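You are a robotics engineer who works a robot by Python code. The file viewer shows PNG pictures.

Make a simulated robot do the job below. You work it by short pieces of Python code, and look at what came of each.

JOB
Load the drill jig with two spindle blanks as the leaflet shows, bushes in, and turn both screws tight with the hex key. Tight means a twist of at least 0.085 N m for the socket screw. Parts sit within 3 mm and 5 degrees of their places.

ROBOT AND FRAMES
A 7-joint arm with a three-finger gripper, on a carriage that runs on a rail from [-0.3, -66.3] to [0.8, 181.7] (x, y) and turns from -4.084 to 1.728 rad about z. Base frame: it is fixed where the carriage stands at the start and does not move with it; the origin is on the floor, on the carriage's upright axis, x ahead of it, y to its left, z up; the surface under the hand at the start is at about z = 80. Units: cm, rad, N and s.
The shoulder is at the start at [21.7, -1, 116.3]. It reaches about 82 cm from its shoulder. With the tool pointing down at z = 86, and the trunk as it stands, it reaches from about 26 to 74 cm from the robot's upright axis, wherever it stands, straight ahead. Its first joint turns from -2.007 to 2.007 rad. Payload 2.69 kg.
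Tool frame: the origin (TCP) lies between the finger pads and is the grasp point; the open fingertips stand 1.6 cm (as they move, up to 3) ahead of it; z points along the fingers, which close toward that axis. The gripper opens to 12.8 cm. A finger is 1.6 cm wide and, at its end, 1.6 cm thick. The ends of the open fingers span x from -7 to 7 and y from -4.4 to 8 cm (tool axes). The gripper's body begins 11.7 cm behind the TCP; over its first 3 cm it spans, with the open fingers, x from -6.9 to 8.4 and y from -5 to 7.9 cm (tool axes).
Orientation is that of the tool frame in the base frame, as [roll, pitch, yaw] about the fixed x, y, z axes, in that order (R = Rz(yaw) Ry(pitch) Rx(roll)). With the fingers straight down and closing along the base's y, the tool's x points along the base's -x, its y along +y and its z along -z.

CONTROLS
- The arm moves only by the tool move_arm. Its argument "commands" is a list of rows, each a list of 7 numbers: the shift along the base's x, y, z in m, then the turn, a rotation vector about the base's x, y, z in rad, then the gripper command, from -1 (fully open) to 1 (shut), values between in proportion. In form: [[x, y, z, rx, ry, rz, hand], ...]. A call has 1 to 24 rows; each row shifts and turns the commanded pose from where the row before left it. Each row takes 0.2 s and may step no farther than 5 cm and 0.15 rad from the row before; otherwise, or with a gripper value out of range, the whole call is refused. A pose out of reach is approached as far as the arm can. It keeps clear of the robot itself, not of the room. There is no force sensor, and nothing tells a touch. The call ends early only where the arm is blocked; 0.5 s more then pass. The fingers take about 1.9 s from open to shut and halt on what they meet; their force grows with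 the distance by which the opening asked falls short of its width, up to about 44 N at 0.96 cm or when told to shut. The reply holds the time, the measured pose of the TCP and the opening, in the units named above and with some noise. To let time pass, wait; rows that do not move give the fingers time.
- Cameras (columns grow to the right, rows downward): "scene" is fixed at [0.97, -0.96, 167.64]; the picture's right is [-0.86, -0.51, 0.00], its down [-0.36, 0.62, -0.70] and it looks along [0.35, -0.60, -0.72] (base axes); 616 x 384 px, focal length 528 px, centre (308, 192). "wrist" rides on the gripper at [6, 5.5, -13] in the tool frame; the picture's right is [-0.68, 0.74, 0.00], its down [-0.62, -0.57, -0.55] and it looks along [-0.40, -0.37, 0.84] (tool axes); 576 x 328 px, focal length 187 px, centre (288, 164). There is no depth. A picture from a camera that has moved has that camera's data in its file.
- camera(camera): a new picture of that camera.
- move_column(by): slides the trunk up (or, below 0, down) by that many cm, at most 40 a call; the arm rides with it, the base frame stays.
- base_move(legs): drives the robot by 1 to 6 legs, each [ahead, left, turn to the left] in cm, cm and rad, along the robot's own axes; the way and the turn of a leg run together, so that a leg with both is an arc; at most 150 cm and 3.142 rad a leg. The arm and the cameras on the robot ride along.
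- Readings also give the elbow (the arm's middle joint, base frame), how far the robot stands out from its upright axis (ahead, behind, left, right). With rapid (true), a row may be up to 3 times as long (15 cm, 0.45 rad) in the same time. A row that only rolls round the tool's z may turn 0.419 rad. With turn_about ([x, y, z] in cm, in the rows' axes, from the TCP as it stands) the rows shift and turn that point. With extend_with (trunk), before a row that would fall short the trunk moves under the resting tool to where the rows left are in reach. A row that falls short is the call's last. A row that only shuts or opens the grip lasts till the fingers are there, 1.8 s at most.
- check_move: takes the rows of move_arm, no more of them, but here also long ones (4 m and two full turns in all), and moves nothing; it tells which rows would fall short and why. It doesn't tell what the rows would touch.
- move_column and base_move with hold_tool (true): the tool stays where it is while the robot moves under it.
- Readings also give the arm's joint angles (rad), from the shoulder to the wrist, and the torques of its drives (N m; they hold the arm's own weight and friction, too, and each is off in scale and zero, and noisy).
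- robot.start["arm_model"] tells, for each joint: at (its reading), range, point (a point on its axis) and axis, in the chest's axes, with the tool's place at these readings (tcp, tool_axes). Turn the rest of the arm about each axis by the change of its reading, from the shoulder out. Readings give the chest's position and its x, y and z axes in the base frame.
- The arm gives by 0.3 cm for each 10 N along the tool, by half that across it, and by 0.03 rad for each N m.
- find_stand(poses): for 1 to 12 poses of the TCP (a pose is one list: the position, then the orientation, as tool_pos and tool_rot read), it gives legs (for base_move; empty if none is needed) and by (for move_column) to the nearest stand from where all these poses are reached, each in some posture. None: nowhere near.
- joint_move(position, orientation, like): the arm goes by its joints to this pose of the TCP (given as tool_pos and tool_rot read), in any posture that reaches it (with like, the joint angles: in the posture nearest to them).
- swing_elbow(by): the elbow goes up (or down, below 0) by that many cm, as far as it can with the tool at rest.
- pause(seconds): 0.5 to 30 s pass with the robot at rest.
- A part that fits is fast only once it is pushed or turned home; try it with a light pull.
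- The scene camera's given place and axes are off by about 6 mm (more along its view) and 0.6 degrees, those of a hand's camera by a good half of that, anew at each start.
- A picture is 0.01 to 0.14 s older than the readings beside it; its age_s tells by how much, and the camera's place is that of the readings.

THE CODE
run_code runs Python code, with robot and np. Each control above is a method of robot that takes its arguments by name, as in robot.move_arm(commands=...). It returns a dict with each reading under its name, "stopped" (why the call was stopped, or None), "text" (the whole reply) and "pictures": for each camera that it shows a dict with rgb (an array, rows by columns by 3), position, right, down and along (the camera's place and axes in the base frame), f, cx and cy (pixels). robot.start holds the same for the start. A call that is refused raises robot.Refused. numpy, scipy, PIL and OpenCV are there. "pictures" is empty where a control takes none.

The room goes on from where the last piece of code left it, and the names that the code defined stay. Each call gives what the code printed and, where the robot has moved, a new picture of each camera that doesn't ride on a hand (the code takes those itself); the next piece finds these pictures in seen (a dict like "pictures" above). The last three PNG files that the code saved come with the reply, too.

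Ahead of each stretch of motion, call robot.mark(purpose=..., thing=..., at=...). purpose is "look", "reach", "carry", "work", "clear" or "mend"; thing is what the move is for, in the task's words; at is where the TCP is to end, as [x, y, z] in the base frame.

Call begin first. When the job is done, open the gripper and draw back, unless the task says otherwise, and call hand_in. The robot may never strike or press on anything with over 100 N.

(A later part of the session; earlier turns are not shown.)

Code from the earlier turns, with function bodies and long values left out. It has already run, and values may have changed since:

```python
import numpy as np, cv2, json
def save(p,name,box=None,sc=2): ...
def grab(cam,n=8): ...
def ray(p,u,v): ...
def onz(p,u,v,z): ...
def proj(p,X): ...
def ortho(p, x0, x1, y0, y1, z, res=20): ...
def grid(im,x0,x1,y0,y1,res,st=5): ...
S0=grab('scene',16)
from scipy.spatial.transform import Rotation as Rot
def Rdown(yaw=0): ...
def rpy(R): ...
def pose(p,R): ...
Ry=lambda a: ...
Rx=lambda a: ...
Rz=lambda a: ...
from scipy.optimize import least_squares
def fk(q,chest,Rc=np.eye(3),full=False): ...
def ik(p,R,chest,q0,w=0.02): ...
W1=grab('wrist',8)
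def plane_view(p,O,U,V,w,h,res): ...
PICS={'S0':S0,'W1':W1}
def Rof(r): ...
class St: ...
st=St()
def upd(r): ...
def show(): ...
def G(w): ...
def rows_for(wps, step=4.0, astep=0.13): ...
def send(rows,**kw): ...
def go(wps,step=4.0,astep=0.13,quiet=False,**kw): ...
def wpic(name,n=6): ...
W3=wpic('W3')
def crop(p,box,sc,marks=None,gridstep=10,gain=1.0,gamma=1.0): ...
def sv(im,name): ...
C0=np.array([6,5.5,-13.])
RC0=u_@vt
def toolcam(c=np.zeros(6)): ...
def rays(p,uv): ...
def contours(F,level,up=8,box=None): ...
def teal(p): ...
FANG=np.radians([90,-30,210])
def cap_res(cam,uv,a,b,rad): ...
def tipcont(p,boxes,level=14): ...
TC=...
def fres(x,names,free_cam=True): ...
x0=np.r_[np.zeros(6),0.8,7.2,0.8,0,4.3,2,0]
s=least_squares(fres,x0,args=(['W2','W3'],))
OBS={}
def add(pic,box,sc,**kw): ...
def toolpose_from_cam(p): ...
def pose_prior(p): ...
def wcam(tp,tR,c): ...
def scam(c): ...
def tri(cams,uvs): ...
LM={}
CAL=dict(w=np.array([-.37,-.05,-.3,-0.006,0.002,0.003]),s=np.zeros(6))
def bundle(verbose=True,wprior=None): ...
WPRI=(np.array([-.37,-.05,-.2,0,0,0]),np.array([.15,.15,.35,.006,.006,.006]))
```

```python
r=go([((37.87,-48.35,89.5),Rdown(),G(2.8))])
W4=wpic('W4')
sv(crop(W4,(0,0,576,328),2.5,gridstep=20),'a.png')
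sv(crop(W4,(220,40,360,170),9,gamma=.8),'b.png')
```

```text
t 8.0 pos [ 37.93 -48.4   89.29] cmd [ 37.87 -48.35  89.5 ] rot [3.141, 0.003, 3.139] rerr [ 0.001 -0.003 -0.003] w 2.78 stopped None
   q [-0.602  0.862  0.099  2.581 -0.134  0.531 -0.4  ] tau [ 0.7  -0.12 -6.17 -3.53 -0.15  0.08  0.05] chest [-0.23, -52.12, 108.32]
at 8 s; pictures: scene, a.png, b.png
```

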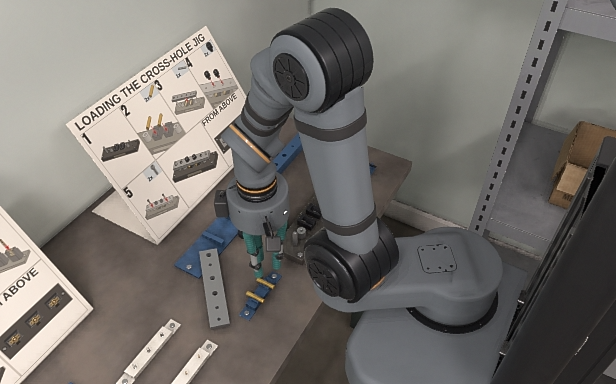

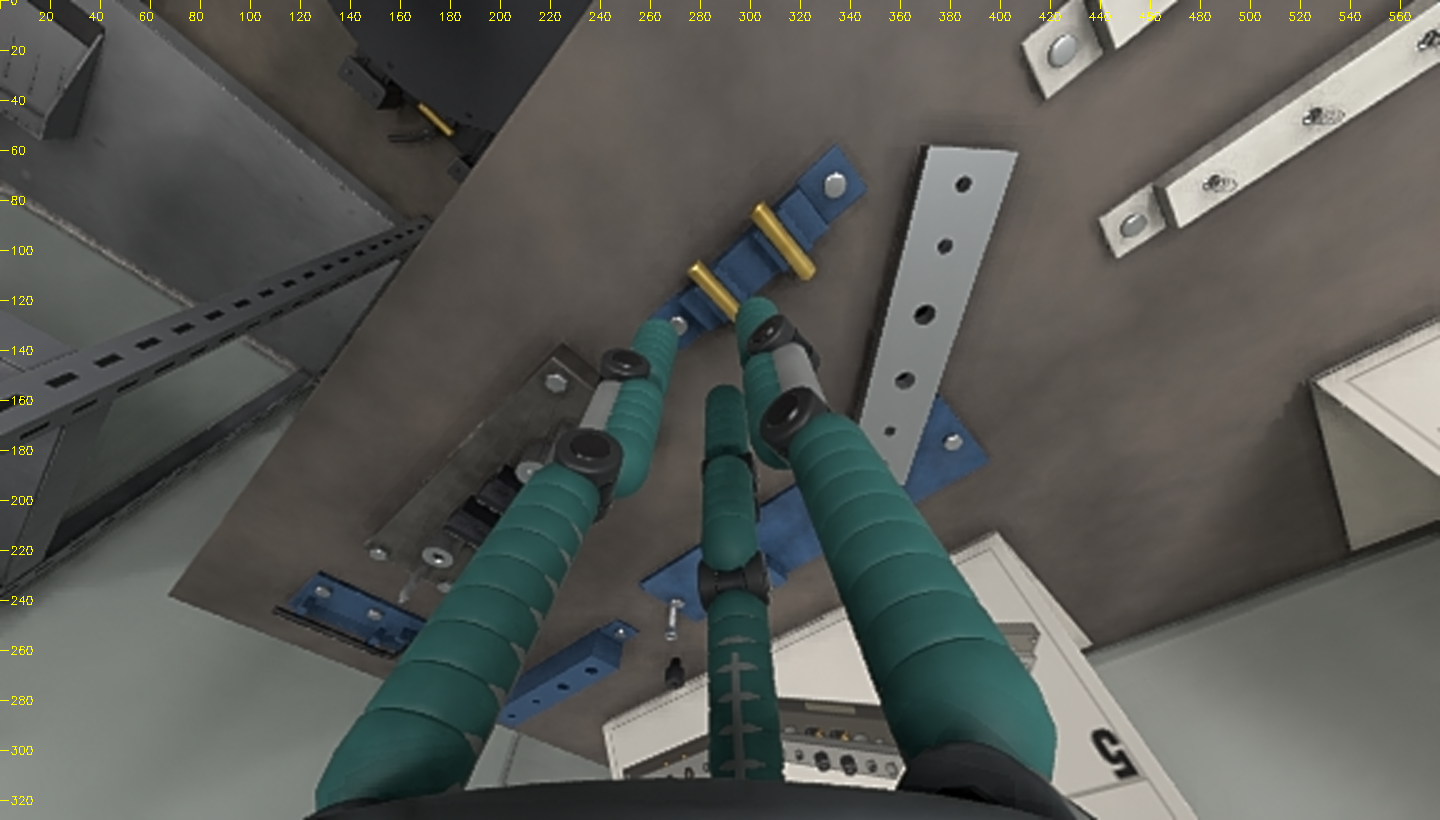

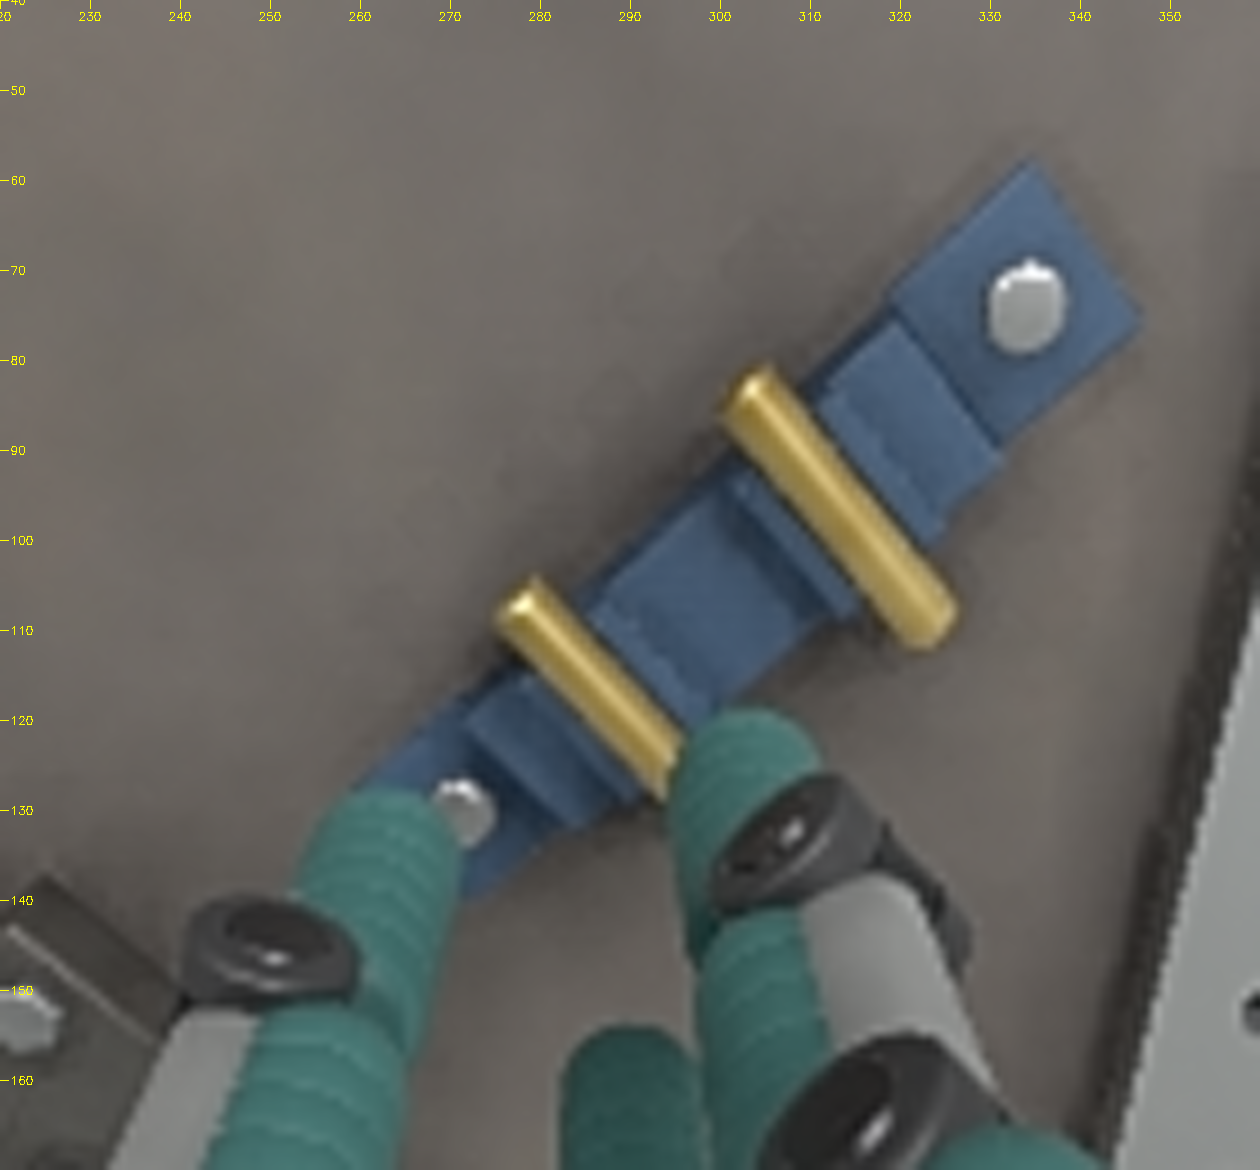

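```python
add('W4',(220,40),9,rL=(1026,306),b2F=(742,387),b2B=(938,632),b1F=(514,595))
def blob(p,uv,rad,dark=False,ch=None):
    # centroid of the blob near uv, against the ring around it
    g=p['rgbf'].mean(2) if ch is None else ch
    uv=np.array(uv,float)
    for it in range(4):
        R=int(rad*1.6+3);x0=int(uv[0])-R;y0=int(uv[1])-R
        if x0<0 or y0<0 or x0+2*R+1>g.shape[1] or y0+2*R+1>g.shape[0]: return None
        f=cv2.resize(g[y0:y0+2*R+1,x0:x0+2*R+1].astype(np.float32),None,fx=8,fy=8,interpolation=cv2.INTER_CUBIC)
        yy,xx=(np.mgrid[:f.shape[0],:f.shape[1]]+.5)/8; xx+=x0;yy+=y0
        d=np.hypot(xx-uv[0],yy-uv[1])
        bg=np.median(f[(d>rad*1.25)&(d<rad*1.25+1.5)]); fg=np.median(f[d<rad*0.55])
        w=np.clip(((f-bg)/(fg-bg)-0.35)/0.3,0,1)*(d<rad*1.25+.5)
        uv=np.array([(w*xx).sum(),(w*yy).sum()])/w.sum()
    return uv
for k,uv,rad in (('ph6',(963,184),3),('ph5',(945,246),3),('ph4',(924,314),4),('ph3',(904,380),4),('ph2',(890,431),2),('pL',(952,441),3.5),('jFL',(556,382),4),('jFR',(378,553),3),('kF',(322,592),2.5),('kB',(373,613),2.5),('h1',(591,670),2.5),('h2',(563,686),2.3)):
    b=blob(W4,np.array(uv)/2.5,rad); print(k,b,b-np.array(uv)/2.5); OBS[('W4',k)]=b
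add('W4',(0,0),2.5,postR=(437,557),scr1=(671,636))
bundle()
TC['W4']=tipcont(W4,[[(292,115,310,125),(290,125,297,135)],[(252,124,267,137),(266,136,274,152)],[(278,150,297,160),(278,160,286,175)]])
def fres(x,names):
    cam=toolcam(x[:6]);res=[(x[:6]-CAL['w'])/np.array([.3,.3,.02,.004,.004,.004])*0.03]
    rad=x[6]
    for i,n in enumerate(names):
        r_,z_,lean=x[8+3*i:11+3*i]
        res.append([(r_-x[7]-PICS[n]['w']/2)*2])
        for k in range(3):
            e=np.array([np.cos(FANG[k]),np.sin(FANG[k]),0])
            a=e*r_+np.array([0,0,z_]); b=a+3*(np.sin(lean)*e-np.cos(lean)*np.array([0,0,1]))
            rr=cap_res(cam,TC[n][k],a,b,rad); res.append(rr/np.sqrt(len(rr))*3)
    return np.concatenate(res)
x0=np.r_[CAL['w'],0.8,0.8,7.2,0.8,0,4.3,2,0,2.2,2.2,0]
s=least_squares(fres,x0,args=(['W2','W3','W4'],)); print('\n',s.x,np.sqrt(np.mean(s.fun**2)),s.cost)
```

```text
ph6 [385.423  73.823] [0.223 0.223]
ph5 [378.068  98.605] [0.068 0.205]
ph4 [369.937 125.931] [0.337 0.331]
ph3 [362.073 152.235] [0.473 0.235]
ph2 [356.016 172.507] [0.016 0.107]
pL [381.582 177.076] [0.782 0.676]
jFL [222.427 153.095] [0.027 0.295]
jFR [151.197 221.892] [-0.003  0.692]
kF [128.888 236.864] [0.088 0.064]
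kB [149.581 245.905] [0.381 0.705]
h1 [236.606 268.26 ] [0.206 0.26 ]
h2 [225.222 274.736] [0.022 0.336]
wrist [-0.362 -0.043 -0.308 -0.001 -0.004  0.002] +- [0.148 0.147 0.327 0.004 0.003 0.003] 
scene [ 0.248 -0.138 -0.45  -0.    -0.007 -0.014]
W1 d [-0.014  0.025 -0.034  0.001 -0.    -0.001] rms 0.11 []
W2 d [ 0.039 -0.022 -0.004  0.001 -0.     0.001] rms 0.20 [('keyS', [0.9, -0.3])]
W3 d [ 0.02   0.013  0.073 -0.001  0.001 -0.001] rms 0.14 []
W4 d [-0.048 -0.015 -0.02  -0.    -0.     0.   ] rms 0.09 []
b1B [ 39.84  -47.9    81.664]; b1F [ 35.999 -47.812  81.77 ]; b2B [ 39.855 -44.26   81.849]; b2F [ 36.057 -44.22   81.858]; bL [ 53.741 -73.883  80.524]; bush1 [ 49.281 -56.263  81.97 ]; bush2 [ 60.193 -73.759  82.369]; dowL [ 37.844 -59.025  85.355]; dowR [ 37.789 -74.087  85.3  ]; h1 [ 53.824 -77.037  82.335]; h2 [ 53.812 -80.813  82.339]; h3 [ 53.78  -84.739  82.187]; h4 [ 53.762 -88.365  82.389]; jBL [ 40.276 -57.004  82.04 ]; jBR [ 40.171 -76.237  81.969]; jFL [ 35.462 -56.986  81.986]; jFR [ 35.371 -76.14   82.076]; kB [ 38.718 -85.797  80.554]; kF [ 34.742 -85.702  80.593]; keyF [ 32.998 -88.736  81.518]; keyS [ 42.247 -85.426  81.559]; pL [ 53.91  -44.076  80.829]; pR [ 53.819 -67.148  80.765]; ph1 [ 51.894 -48.127  81.427]; ph2 [ 50.166 -46.297  81.388]; ph3 [ 47.913 -43.988  81.308]; ph4 [ 45.406 -41.409  81.206]; ph5 [ 43.188 -39.109  81.084]; ph6 [ 41.425 -37.313  81.021]; postL [ 37.863 -61.618  83.418]; postR [ 37.795 -71.635  83.36 ]; rL [ 37.961 -41.23   80.355]; rR [ 37.904 -50.846  80.435]; scr1 [ 54.639 -68.47   82.521]; 
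 [-0.345 -0.014 -0.308 -0.005  0.002  0.002  0.766  0.807  7.203  1.208 -0.005  4.271  2.595  0.02   2.205  2.589 -0.002] 0.01210069883294063 0.05417795753084637
at 8 s; pictures: none, as the robot has not moved
```

```python
def zc(w):
    r=w/2+0.8; return 2.68-(6.05-np.sqrt(6.05**2-(r-3.24)**2))
def orth(p,x0,x1,y0,y1,z,res=60,gamma=.8,st_=1):
    c=p.get('cam',p)
    W=int(round((y1-y0)*res));H=int(round((x1-x0)*res))
    ys=y1-(np.arange(W)+.5)/res; xs=x1-(np.arange(H)+.5)/res
    Y,X=np.meshgrid(ys,xs)
    uv=proj(c,np.stack([X,Y,np.full_like(X,z)],-1)).astype(np.float32)
    im=cv2.remap(p['rgbf'].astype(np.float32),uv[...,0]-.5,uv[...,1]-.5,cv2.INTER_CUBIC)
    im=(255*np.clip(im/255,0,1)**gamma).astype(np.uint8)
    return grid(im,x0,x1,y0,y1,res,st_) if st_ else im
sv(np.vstack([orth(PICS[n],35,41,-52,-40,81.7,80) for n in('W3','W4')]),'a.png')
sv(np.vstack([orth(PICS[n],35,41.5,-74,-59,83.0,64,.6) for n in('W1','W2','W3')]),'b.png')
```

```text
at 8 s; pictures: a.png, b.png
```

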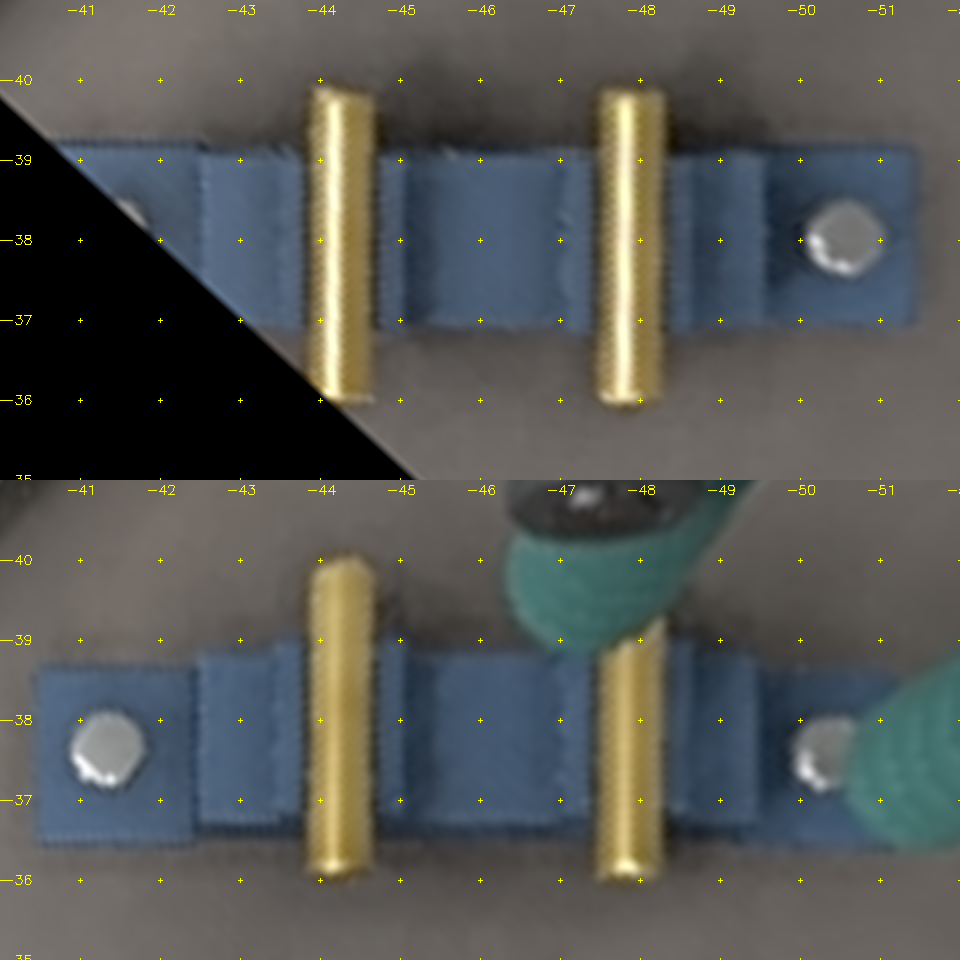

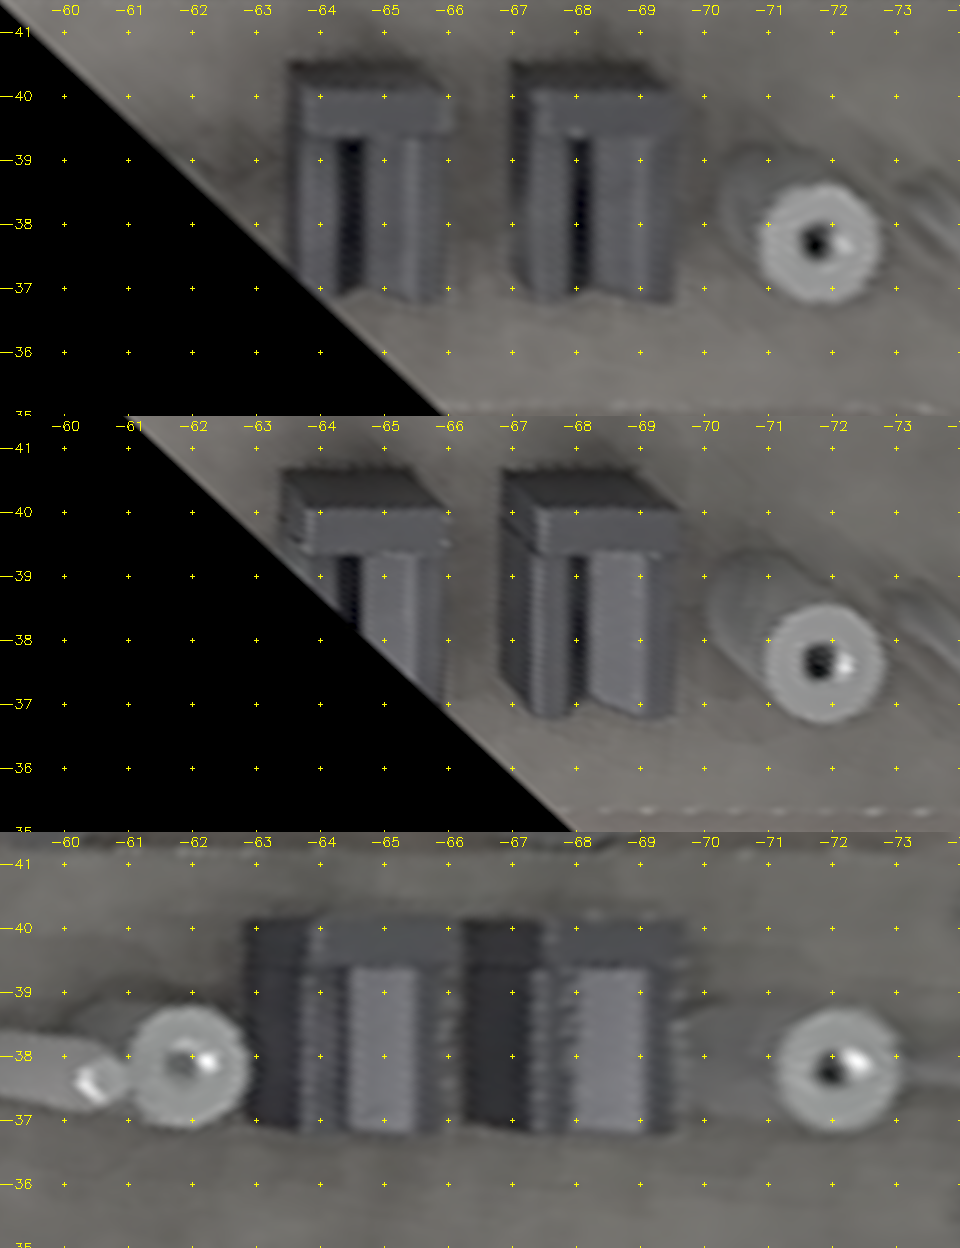

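```python
cur=W4['cam']['tp']; print(cur, Rot.from_matrix(W4['cam']['tR']@Rdown().T).as_rotvec())
tgt=np.array([37.92,-48.26,84.62])
r=go([(st.cp+(tgt-cur)+[0,0,1.0],None,None,2),(st.cp+(tgt-cur),None,None,2)])
W5=wpic('W5')
sv(crop(W5,(220,70,360,200),9,gamma=.8),'b.png')
```

```text
[ 37.93  -48.354  89.21 ] [ 0.    -0.003 -0.002]
t 9.2 pos [ 37.84 -48.29  84.61] cmd [ 37.86  -48.256  84.91 ] rot [3.141, 0.002, 3.139] rerr [ 0.001 -0.002 -0.003] w 2.78 stopped None
   q [-0.787  1.117  0.332  2.541 -0.079  0.309 -0.408] tau [ 0.79 -0.31 -8.05 -1.74 -0.14  0.03  0.  ] chest [-0.19, -51.95, 108.23]
at 9 s; pictures: scene, b.png
```

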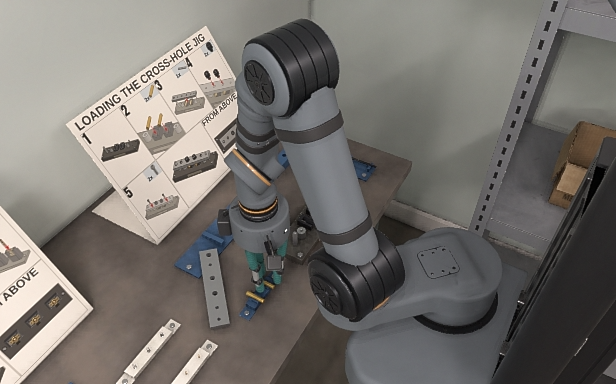

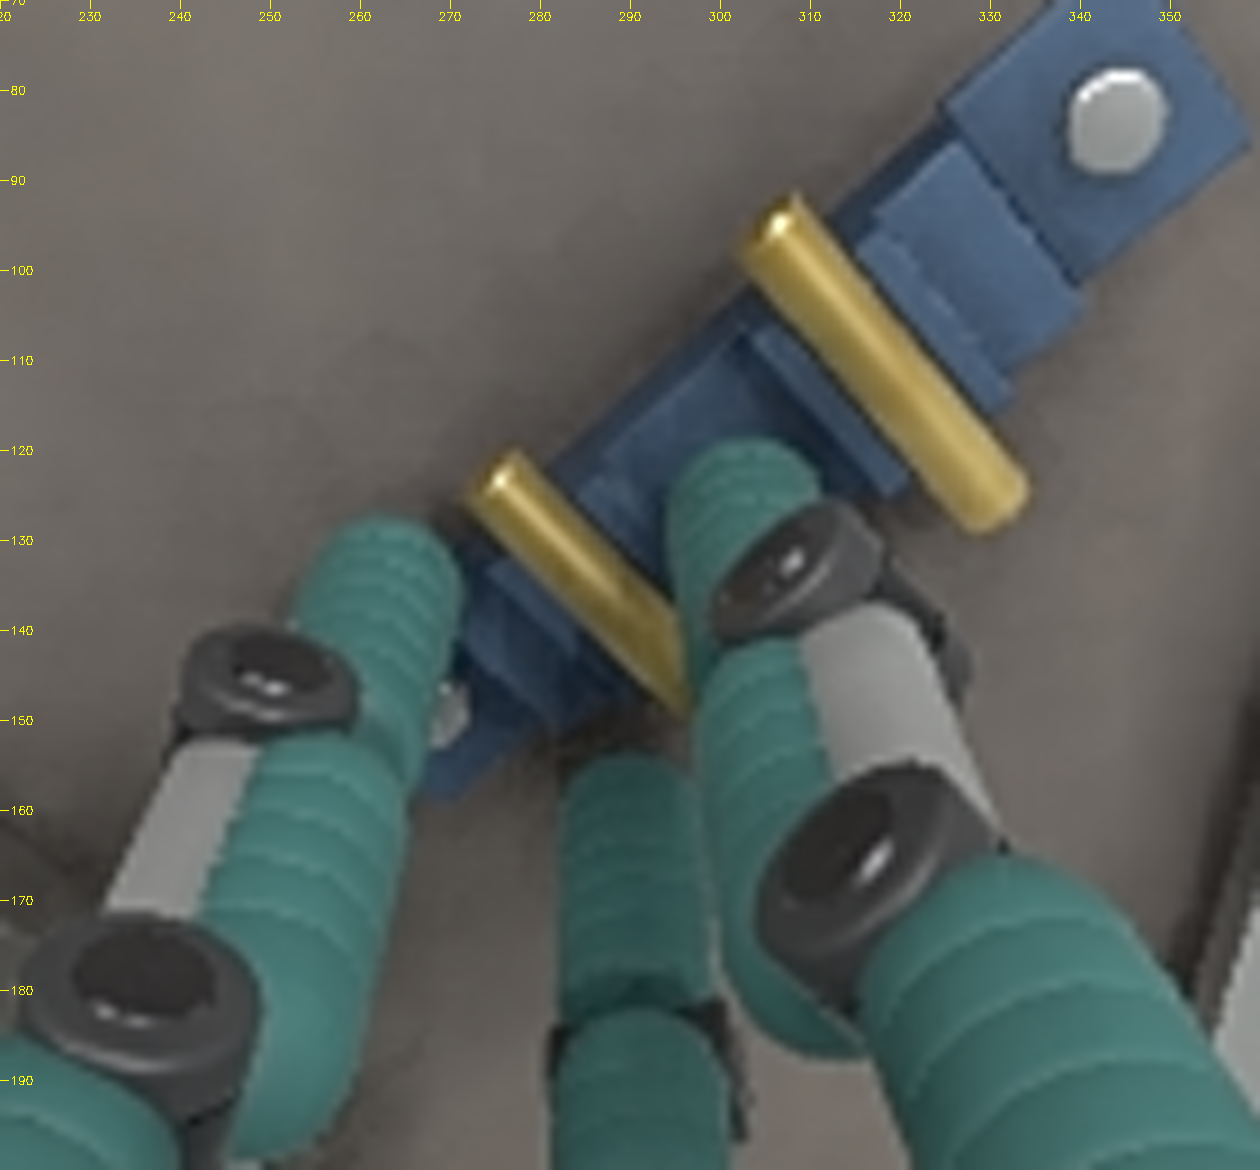

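```python
LRAD=dict(jBL=.46,jBR=.46,jFL=.46,jFR=.46,kB=.48,kF=.48,pL=.46,pR=.46,rL=.46,rR=.46,bL=.4,h1=.5,h2=.5,ph1=.52,ph2=.3,ph3=.45,ph4=.45,ph5=.3,ph6=.32)
def predcam(p):
    tp,tR=pose_prior(p); c=wcam(tp,tR,CAL['w']); c['tp']=tp;c['tR']=tR; return c
def autodet(name,keys=None,tol=1.6):
    p=PICS[name];c=predcam(p);T=cv2.dilate((teal(p)>12).astype(np.uint8),np.ones((3,3)))
    out={}
    for k in (keys or LRAD):
        if k not in LM: continue
        dep=(LM[k]-c['position'])@c['along']
        if dep<3: continue
        uv=proj(c,LM[k]); rad=LRAD[k]*187/dep*1.05
        if not(6<uv[0]<570 and 6<uv[1]<322) or rad<1.8: continue
        R=int(rad*1.3+2)
        if T[max(0,int(uv[1])-R):int(uv[1])+R+1,max(0,int(uv[0])-R):int(uv[0])+R+1].any(): continue
        with np.errstate(all='ignore'): b=blob(p,uv,rad)
        if b is None or not np.all(np.isfinite(b)) or np.linalg.norm(b-uv)>tol: continue
        out[k]=b
    return out
def locate(name,extra={},keys=None,store=True,tol=1.6):
    p=PICS[name]
    try: det=autodet(name,keys,tol)
    except Exception as e: print('det',e); det={}
    det.update({k:np.array(v,float) for k,v in extra.items()})
    tp0,tR0=pose_prior(p); ks=[k for k in det if k in LM]
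    def mk(x):
        tp=tp0+x[:3];tR=Rot.from_rotvec(x[3:]).as_matrix()@tR0; c=wcam(tp,tR,CAL['w']);c['tp']=tp;c['tR']=tR;return c
    def f(x):
        r=[x[:3]/0.06,x[3:]/0.001]
        if ks: r.append(((proj(mk(x),np.array([LM[k] for k in ks]))-np.array([det[k] for k in ks]))/0.25).ravel())
        return np.concatenate(r)
    s=least_squares(f,np.zeros(6),loss='soft_l1',f_scale=1.5,x_scale=[.06]*3+[.001]*3); c=mk(s.x); p['cam']=c
    e={k:np.round(proj(c,LM[k])-det[k],1).tolist() for k in ks}
    if store:
        for k in det:
            if k in extra or max(map(abs,e[k]))<0.8: OBS[(name,k)]=det[k]
    print(name,'tp',c['tp'],'d',s.x[:3],'rot vs cmd',Rot.from_matrix(c['tR']@p['cR'].T).as_rotvec(),'tp-cmd',c['tp']-p['cp'],e)
    return c
c=locate('W5',dict(b2F=(220+767/9,70+216/9),b2B=(220+1004/9,70+514/9),b1F=(220+490/9,70+473/9)))
r=go([(None,None,G(1.1)),(None,None,None)])
W6=wpic('W6'); locate('W6')
sv(crop(W6,(220,70,360,200),9,gamma=.8),'b.png')
```

```text
W5 tp [ 37.906 -48.228  84.649] d [-0.018  0.063  0.015] rot vs cmd [-0.    -0.002 -0.002] tp-cmd [ 0.046  0.028 -0.261] {'jFL': [-0.1, -0.2], 'jFR': [-0.2, 0.1], 'kB': [-0.0, -0.1], 'kF': [0.2, 0.0], 'pL': [-0.0, -0.0], 'pR': [0.5, -1.0], 'rL': [-0.2, 0.0], 'bL': [0.2, 1.0], 'h1': [-0.2, 0.0], 'h2': [-0.2, 0.0], 'ph3': [0.1, -0.1], 'ph4': [0.1, 0.0], 'ph5': [0.0, 0.1], 'ph6': [0.0, 0.0], 'b2F': [0.1, 0.9], 'b2B': [0.1, -0.2], 'b1F': [-0.2, -0.3]}
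t 10.2 pos [ 37.9  -48.24  84.69] cmd [ 37.86  -48.256  84.91 ] rot [3.141, 0.002, 3.141] rerr [ 0.001 -0.002 -0.001] w 1.43 stopped None
   q [-0.785  1.115  0.33   2.541 -0.073  0.311 -0.417] tau [ 2.83  0.75 -7.64 -1.63 -0.14 -0.08 -0.12] chest [-0.22, -51.92, 108.23]
W6 tp [ 37.928 -48.16   84.713] d [ 0.028  0.051 -0.012] rot vs cmd [ 0.001 -0.002 -0.001] tp-cmd [ 0.068  0.096 -0.197] {'jFL': [-0.0, -0.2], 'jFR': [-0.1, 0.2], 'kB': [0.2, -0.1], 'kF': [0.2, -0.1], 'pL': [0.1, -0.0], 'pR': [0.5, -0.8], 'rL': [-0.2, 0.2], 'bL': [-0.5, 0.7], 'h1': [-0.1, 0.1], 'h2': [-0.1, -0.0], 'ph2': [-0.0, -0.2], 'ph3': [-0.0, 0.0], 'ph4': [0.1, 0.0], 'ph5': [0.1, 0.1], 'ph6': [0.1, -0.1]}
at 10 s; pictures: scene, b.png
```

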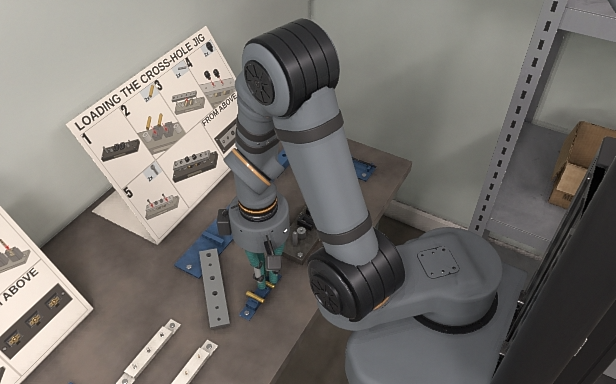

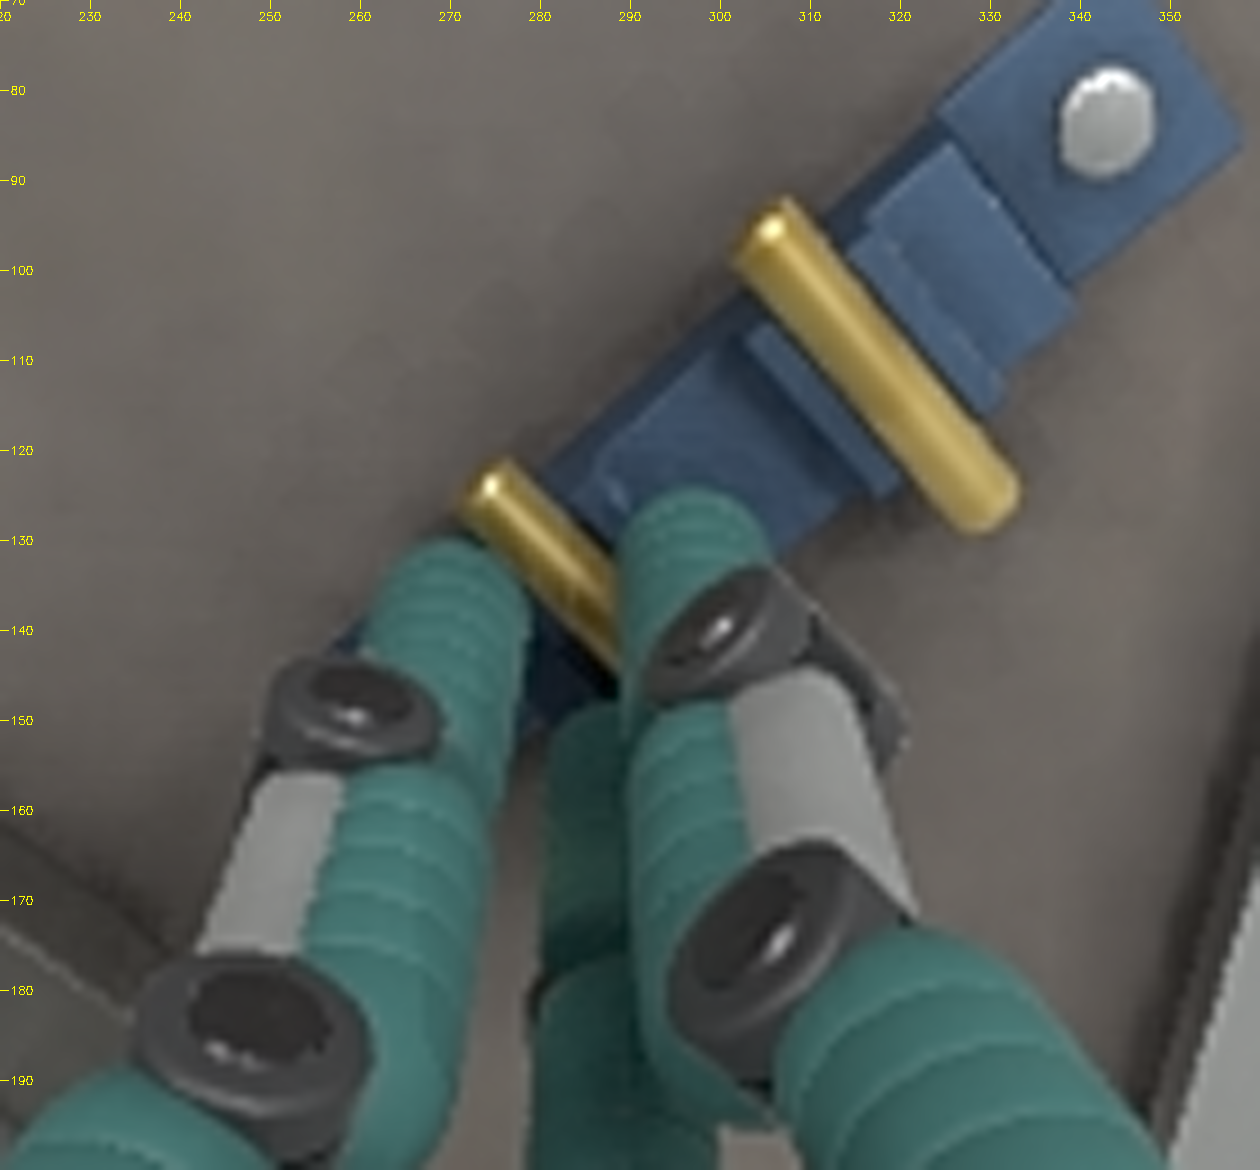

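```python
robot.mark(purpose='carry',thing='first spindle blank',at=[37.3,-68.7,86.4])
off=np.array([-0.05,-0.04,0.24])
r=go([(st.cp+[0,0,1.5],None,None,2),((37.8,-50,90.3),None,None),((37.3,-55,90.8),None,None),((37.25,-66.5,90.3),None,None),(np.array([37.28,-68.75,87.8])+off,None,None,2)],step=3.5)
W7=wpic('W7'); locate('W7')
sv(crop(W7,(0,0,576,328),2.5,gridstep=20),'a.png')
sv(crop(W7,(220,70,360,200),9,gamma=.7),'b.png')
```

```text
t 13.0 pos [ 37.24 -68.86  87.87] cmd [ 37.23 -68.79  88.04] rot [3.14, 0.0, 3.14] rerr [ 0.002 -0.    -0.002] w 1.04 stopped None
   q [-0.454  1.388  0.372  2.194 -0.169  0.67  -1.112] tau [ 0.55 -0.33 -9.2  -3.62 -0.09 -0.06  0.04] chest [-0.28, -51.96, 108.04]
W7 tp [ 37.224 -68.848  87.766] d [ 0.023  0.022 -0.112] rot vs cmd [ 0.002 -0.    -0.002] tp-cmd [-0.006 -0.058 -0.274] {'jBL': [0.1, 0.0], 'jFL': [-0.2, 0.4], 'jFR': [0.0, -0.2], 'kF': [0.1, -0.1], 'pR': [-0.0, -0.1], 'ph1': [-0.3, -0.0], 'ph2': [0.7, -0.1]}
at 13 s; pictures: scene, a.png, b.png
```

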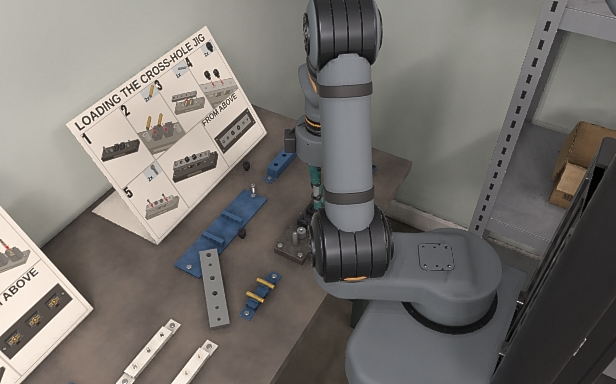

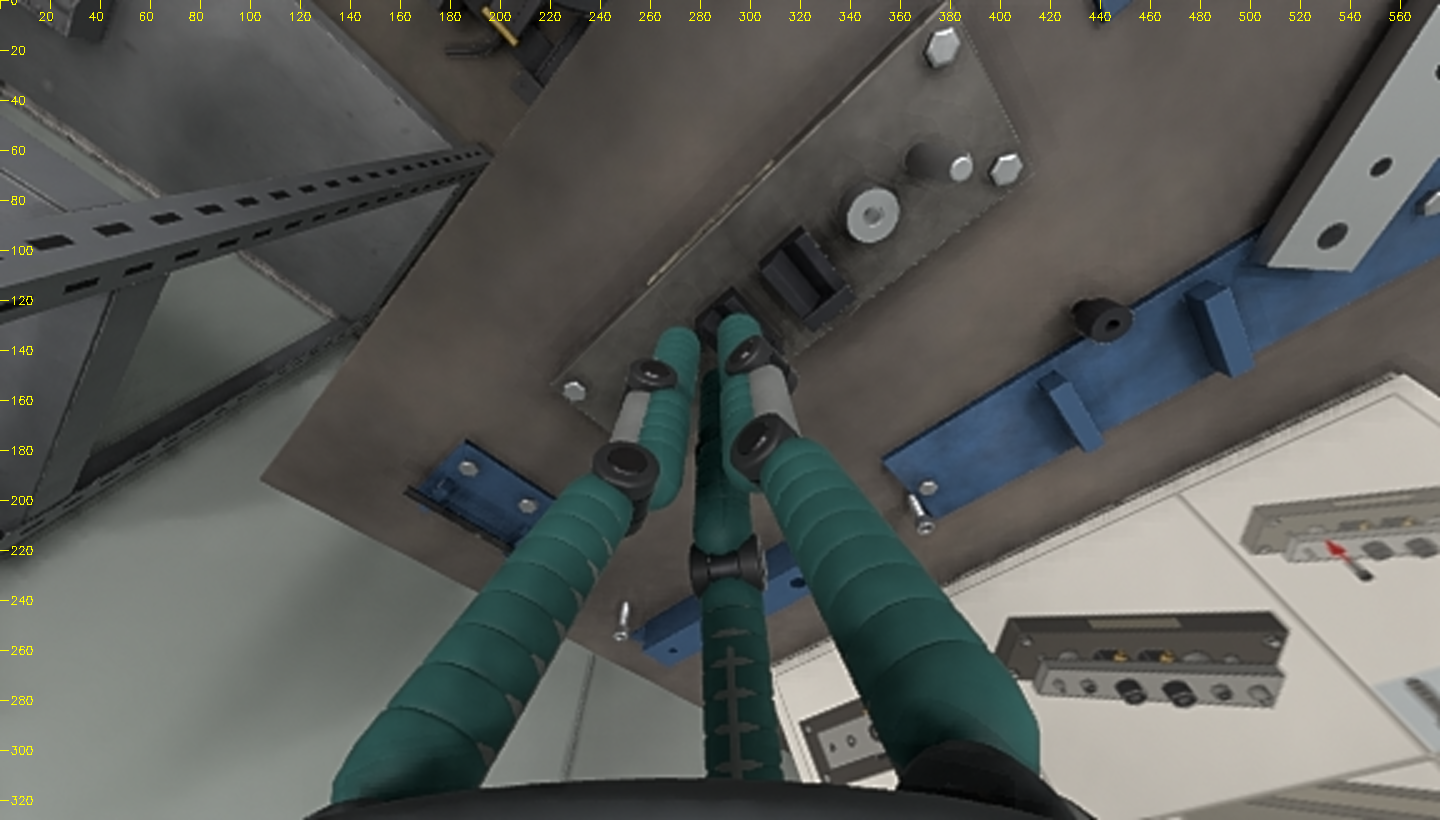

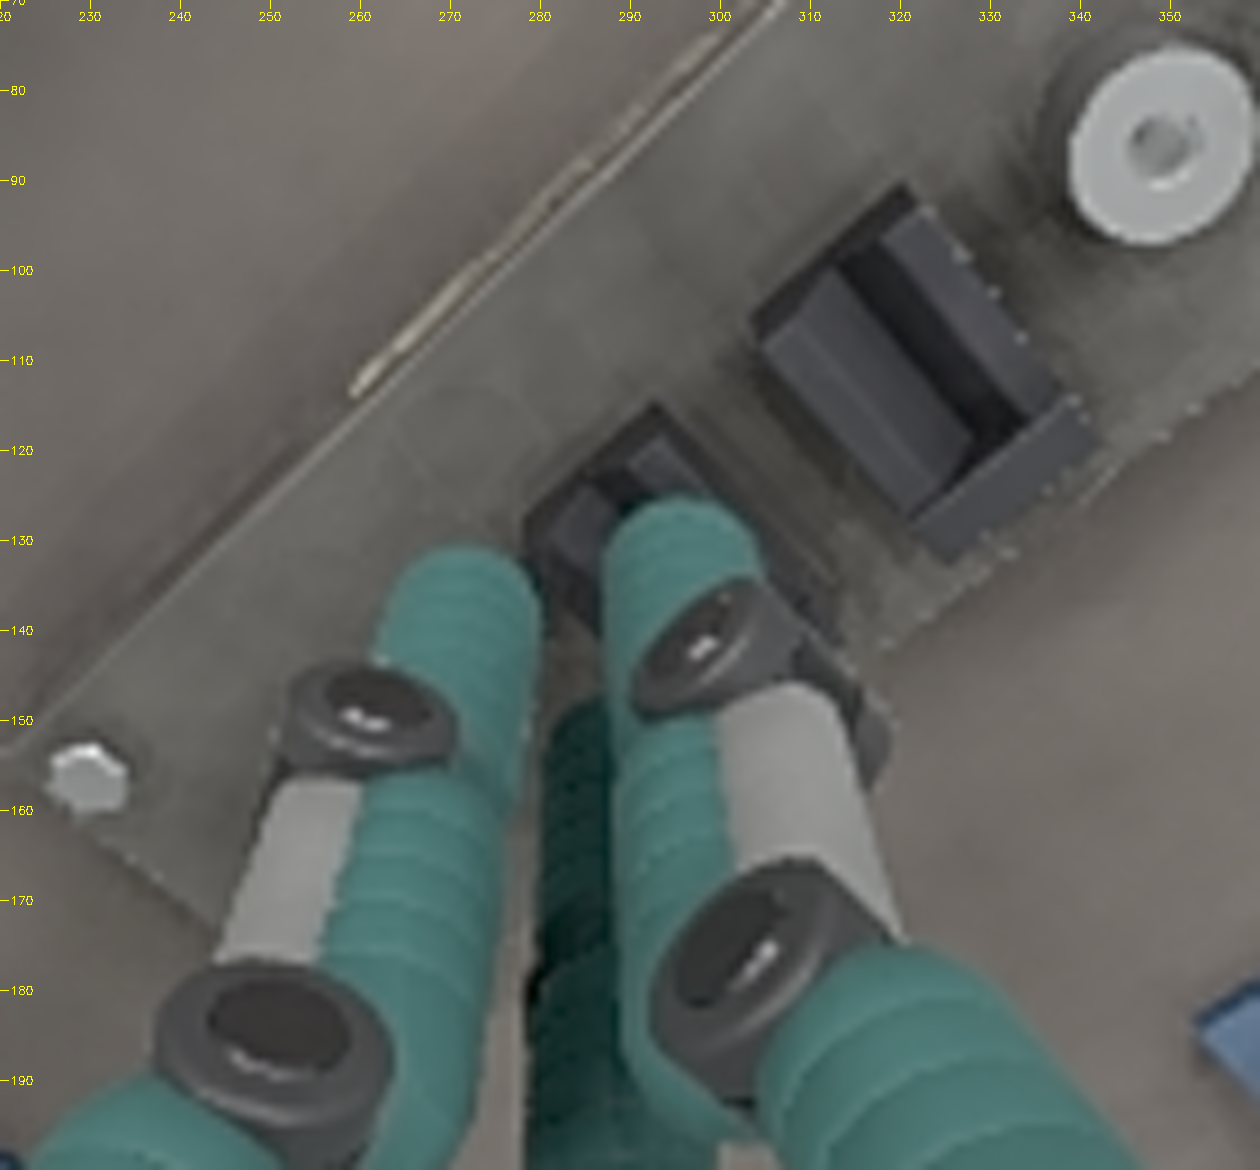

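```python
TC['W6']=tipcont(W6,[[(285,118,304,131),(285,131,291,135)],[(261,125,272,138)],[(278,144,287,152),(278,152,284,165)]])
TC['W7']=tipcont(W7,[[(285,118,304,133),(285,131,290,140)],[(261,125,283,140),(276,140,283,143)],[(278,144,287,152),(278,152,284,165)]],level=10)
TC['W5']=tipcont(W5,[[(292,115,310,125),(290,125,297,135)],[(252,124,267,137),(266,136,274,145)],[(278,150,295,160),(278,160,286,175)]])
FC=np.array([-0.345,-0.014,-0.308,-0.005,0.002,0.002])
def fitfing(n):
    cam=toolcam(FC);out=[]
    for k in range(3):
        e=np.array([np.cos(FANG[k]),np.sin(FANG[k]),0]);t=np.array([-e[1],e[0],0])
        def f(x):
            a=e*x[0]+t*x[1]+np.array([0,0,zc(2*(x[0]-.8))]);return cap_res(cam,TC[n][k],a,a-[0,0,3],0.766)
        s=least_squares(f,[1.5,0]);out.append(np.r_[s.x,np.sqrt(np.mean(s.fun**2))])
    return np.array(out)
for n in('W4','W5','W6','W7'): print(n,PICS[n]['w'],fitfing(n).ravel())
S1=grab('scene',8)
sv(np.hstack([crop(S0,(235,262,290,325),12),crop(S1,(235,262,290,325),12)]),'a.png')
sv(crop(W6,(255,110,315,170),20,[(c,(255,0,0)) for c in TC['W6']],gamma=.6),'b.png')
sv(crop(W3,(275,160,315,205),24),'c.png')
```

```text
W4 2.78 [ 2.199 -0.011  0.032  2.178  0.063  0.029  2.279 -0.     0.013]
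W5 2.78 [ 2.176 -0.071  0.017  2.156  0.033  0.026  2.222  0.014  0.012]
W6 1.43 [ 1.525 -0.066  0.022  1.47   0.047  0.009 -1.098 -0.769  0.163]
W7 1.04 [ 1.359 -0.128  0.023  1.336  0.105  0.039  0.994 -0.042  0.168]
at 13 s; pictures: a.png, b.png, c.png
```

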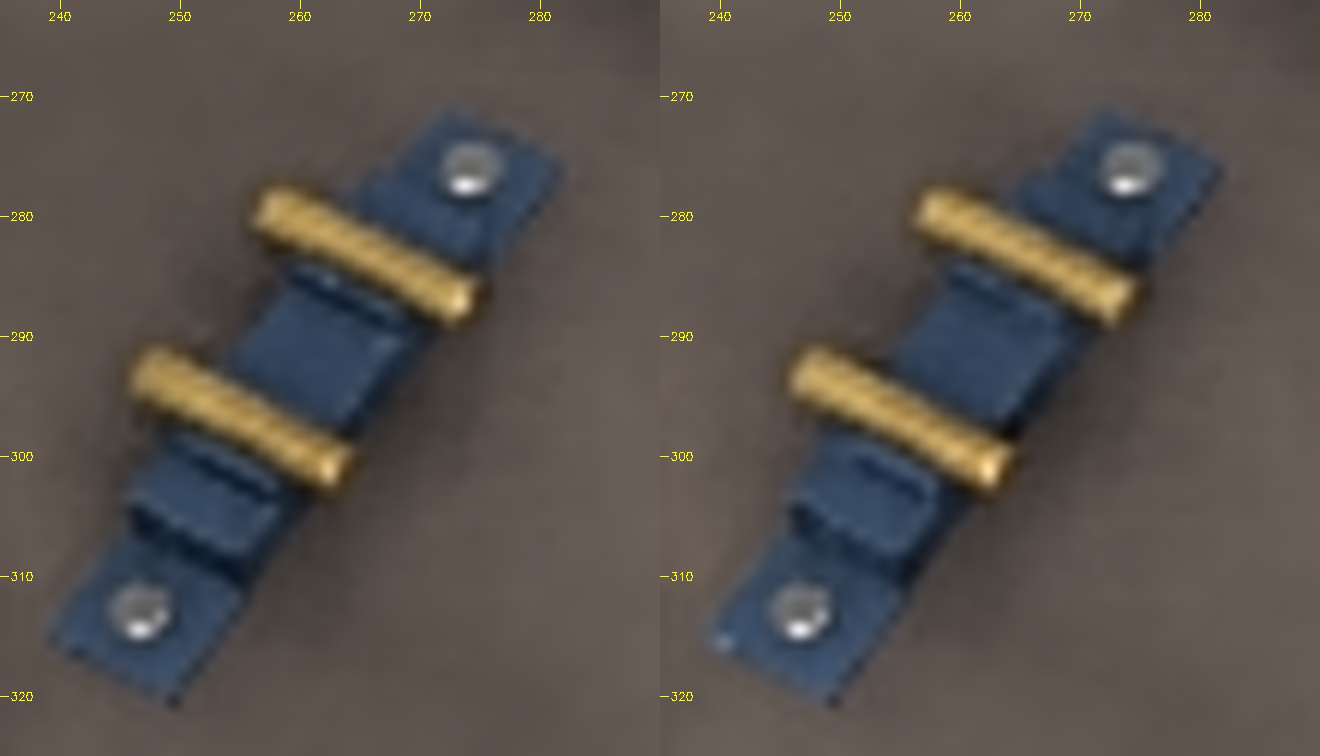

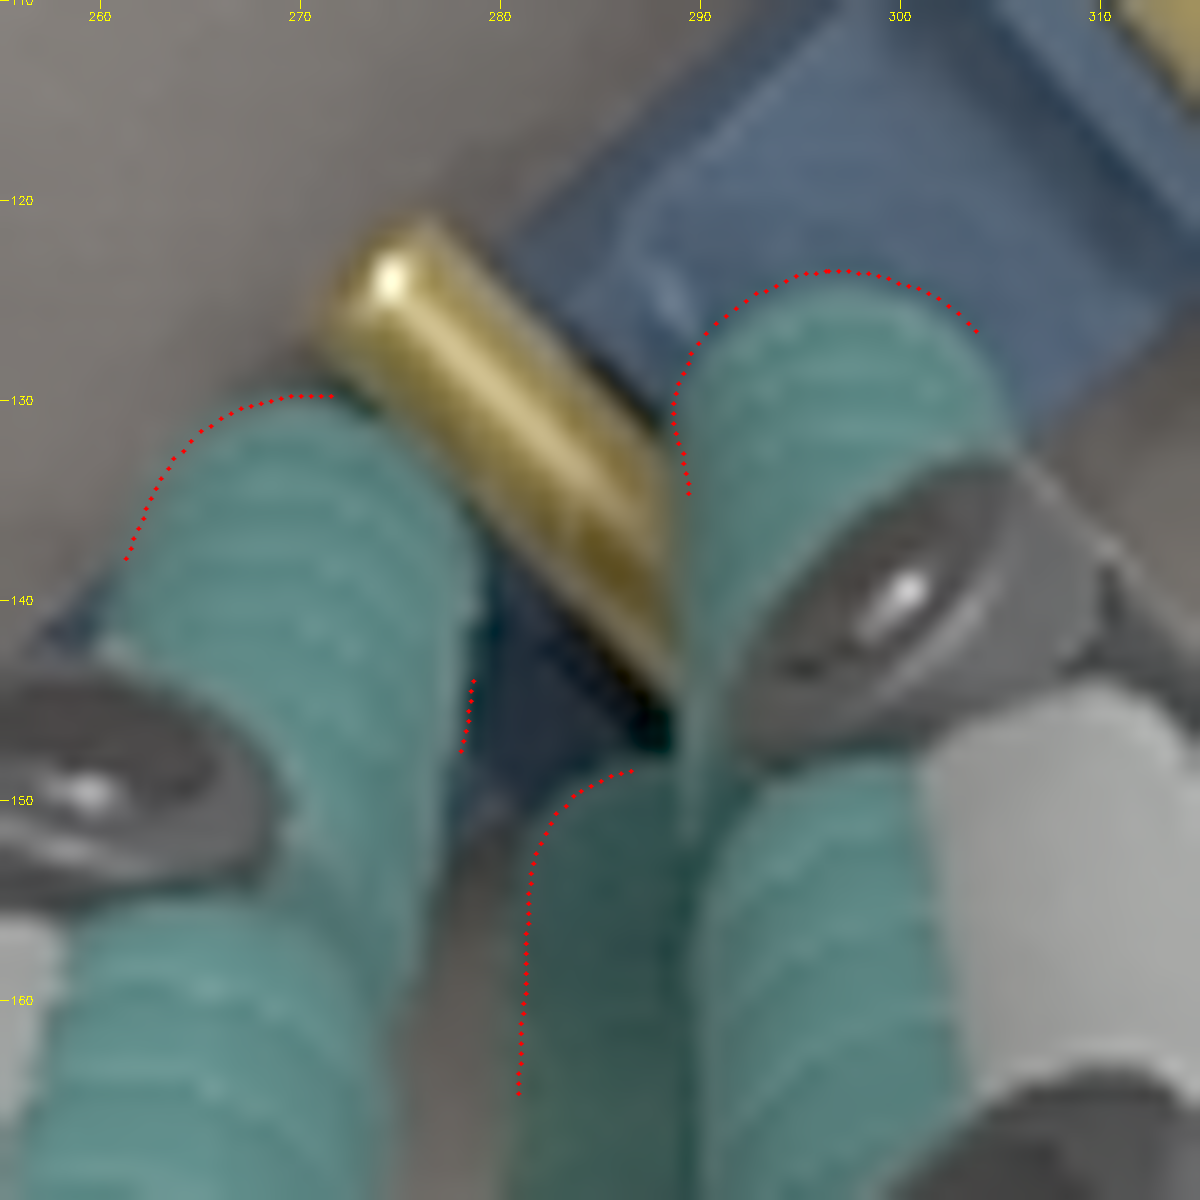

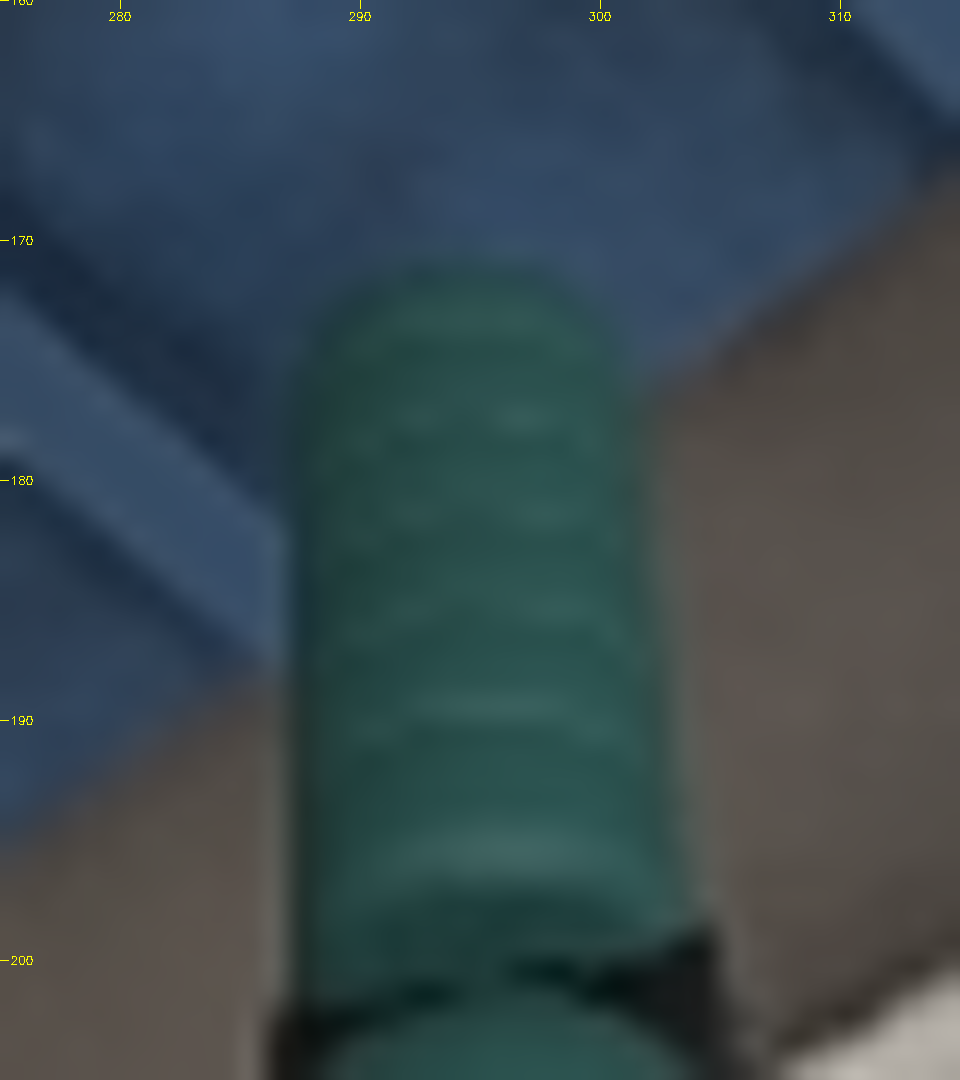

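```python
sv(crop(W7,(290,0,430,145),9,gamma=.7),'a.png')
sv(crop(W7,(340,90,480,225),9,gamma=.7),'b.png')
sv(np.vstack([orth(W7,34,42,-72,-55,83.0,70,.6),orth(W7,46,54,-62,-45,82,70,.6)]),'c.png')
```

```text
at 13 s; pictures: a.png, b.png, c.png
```

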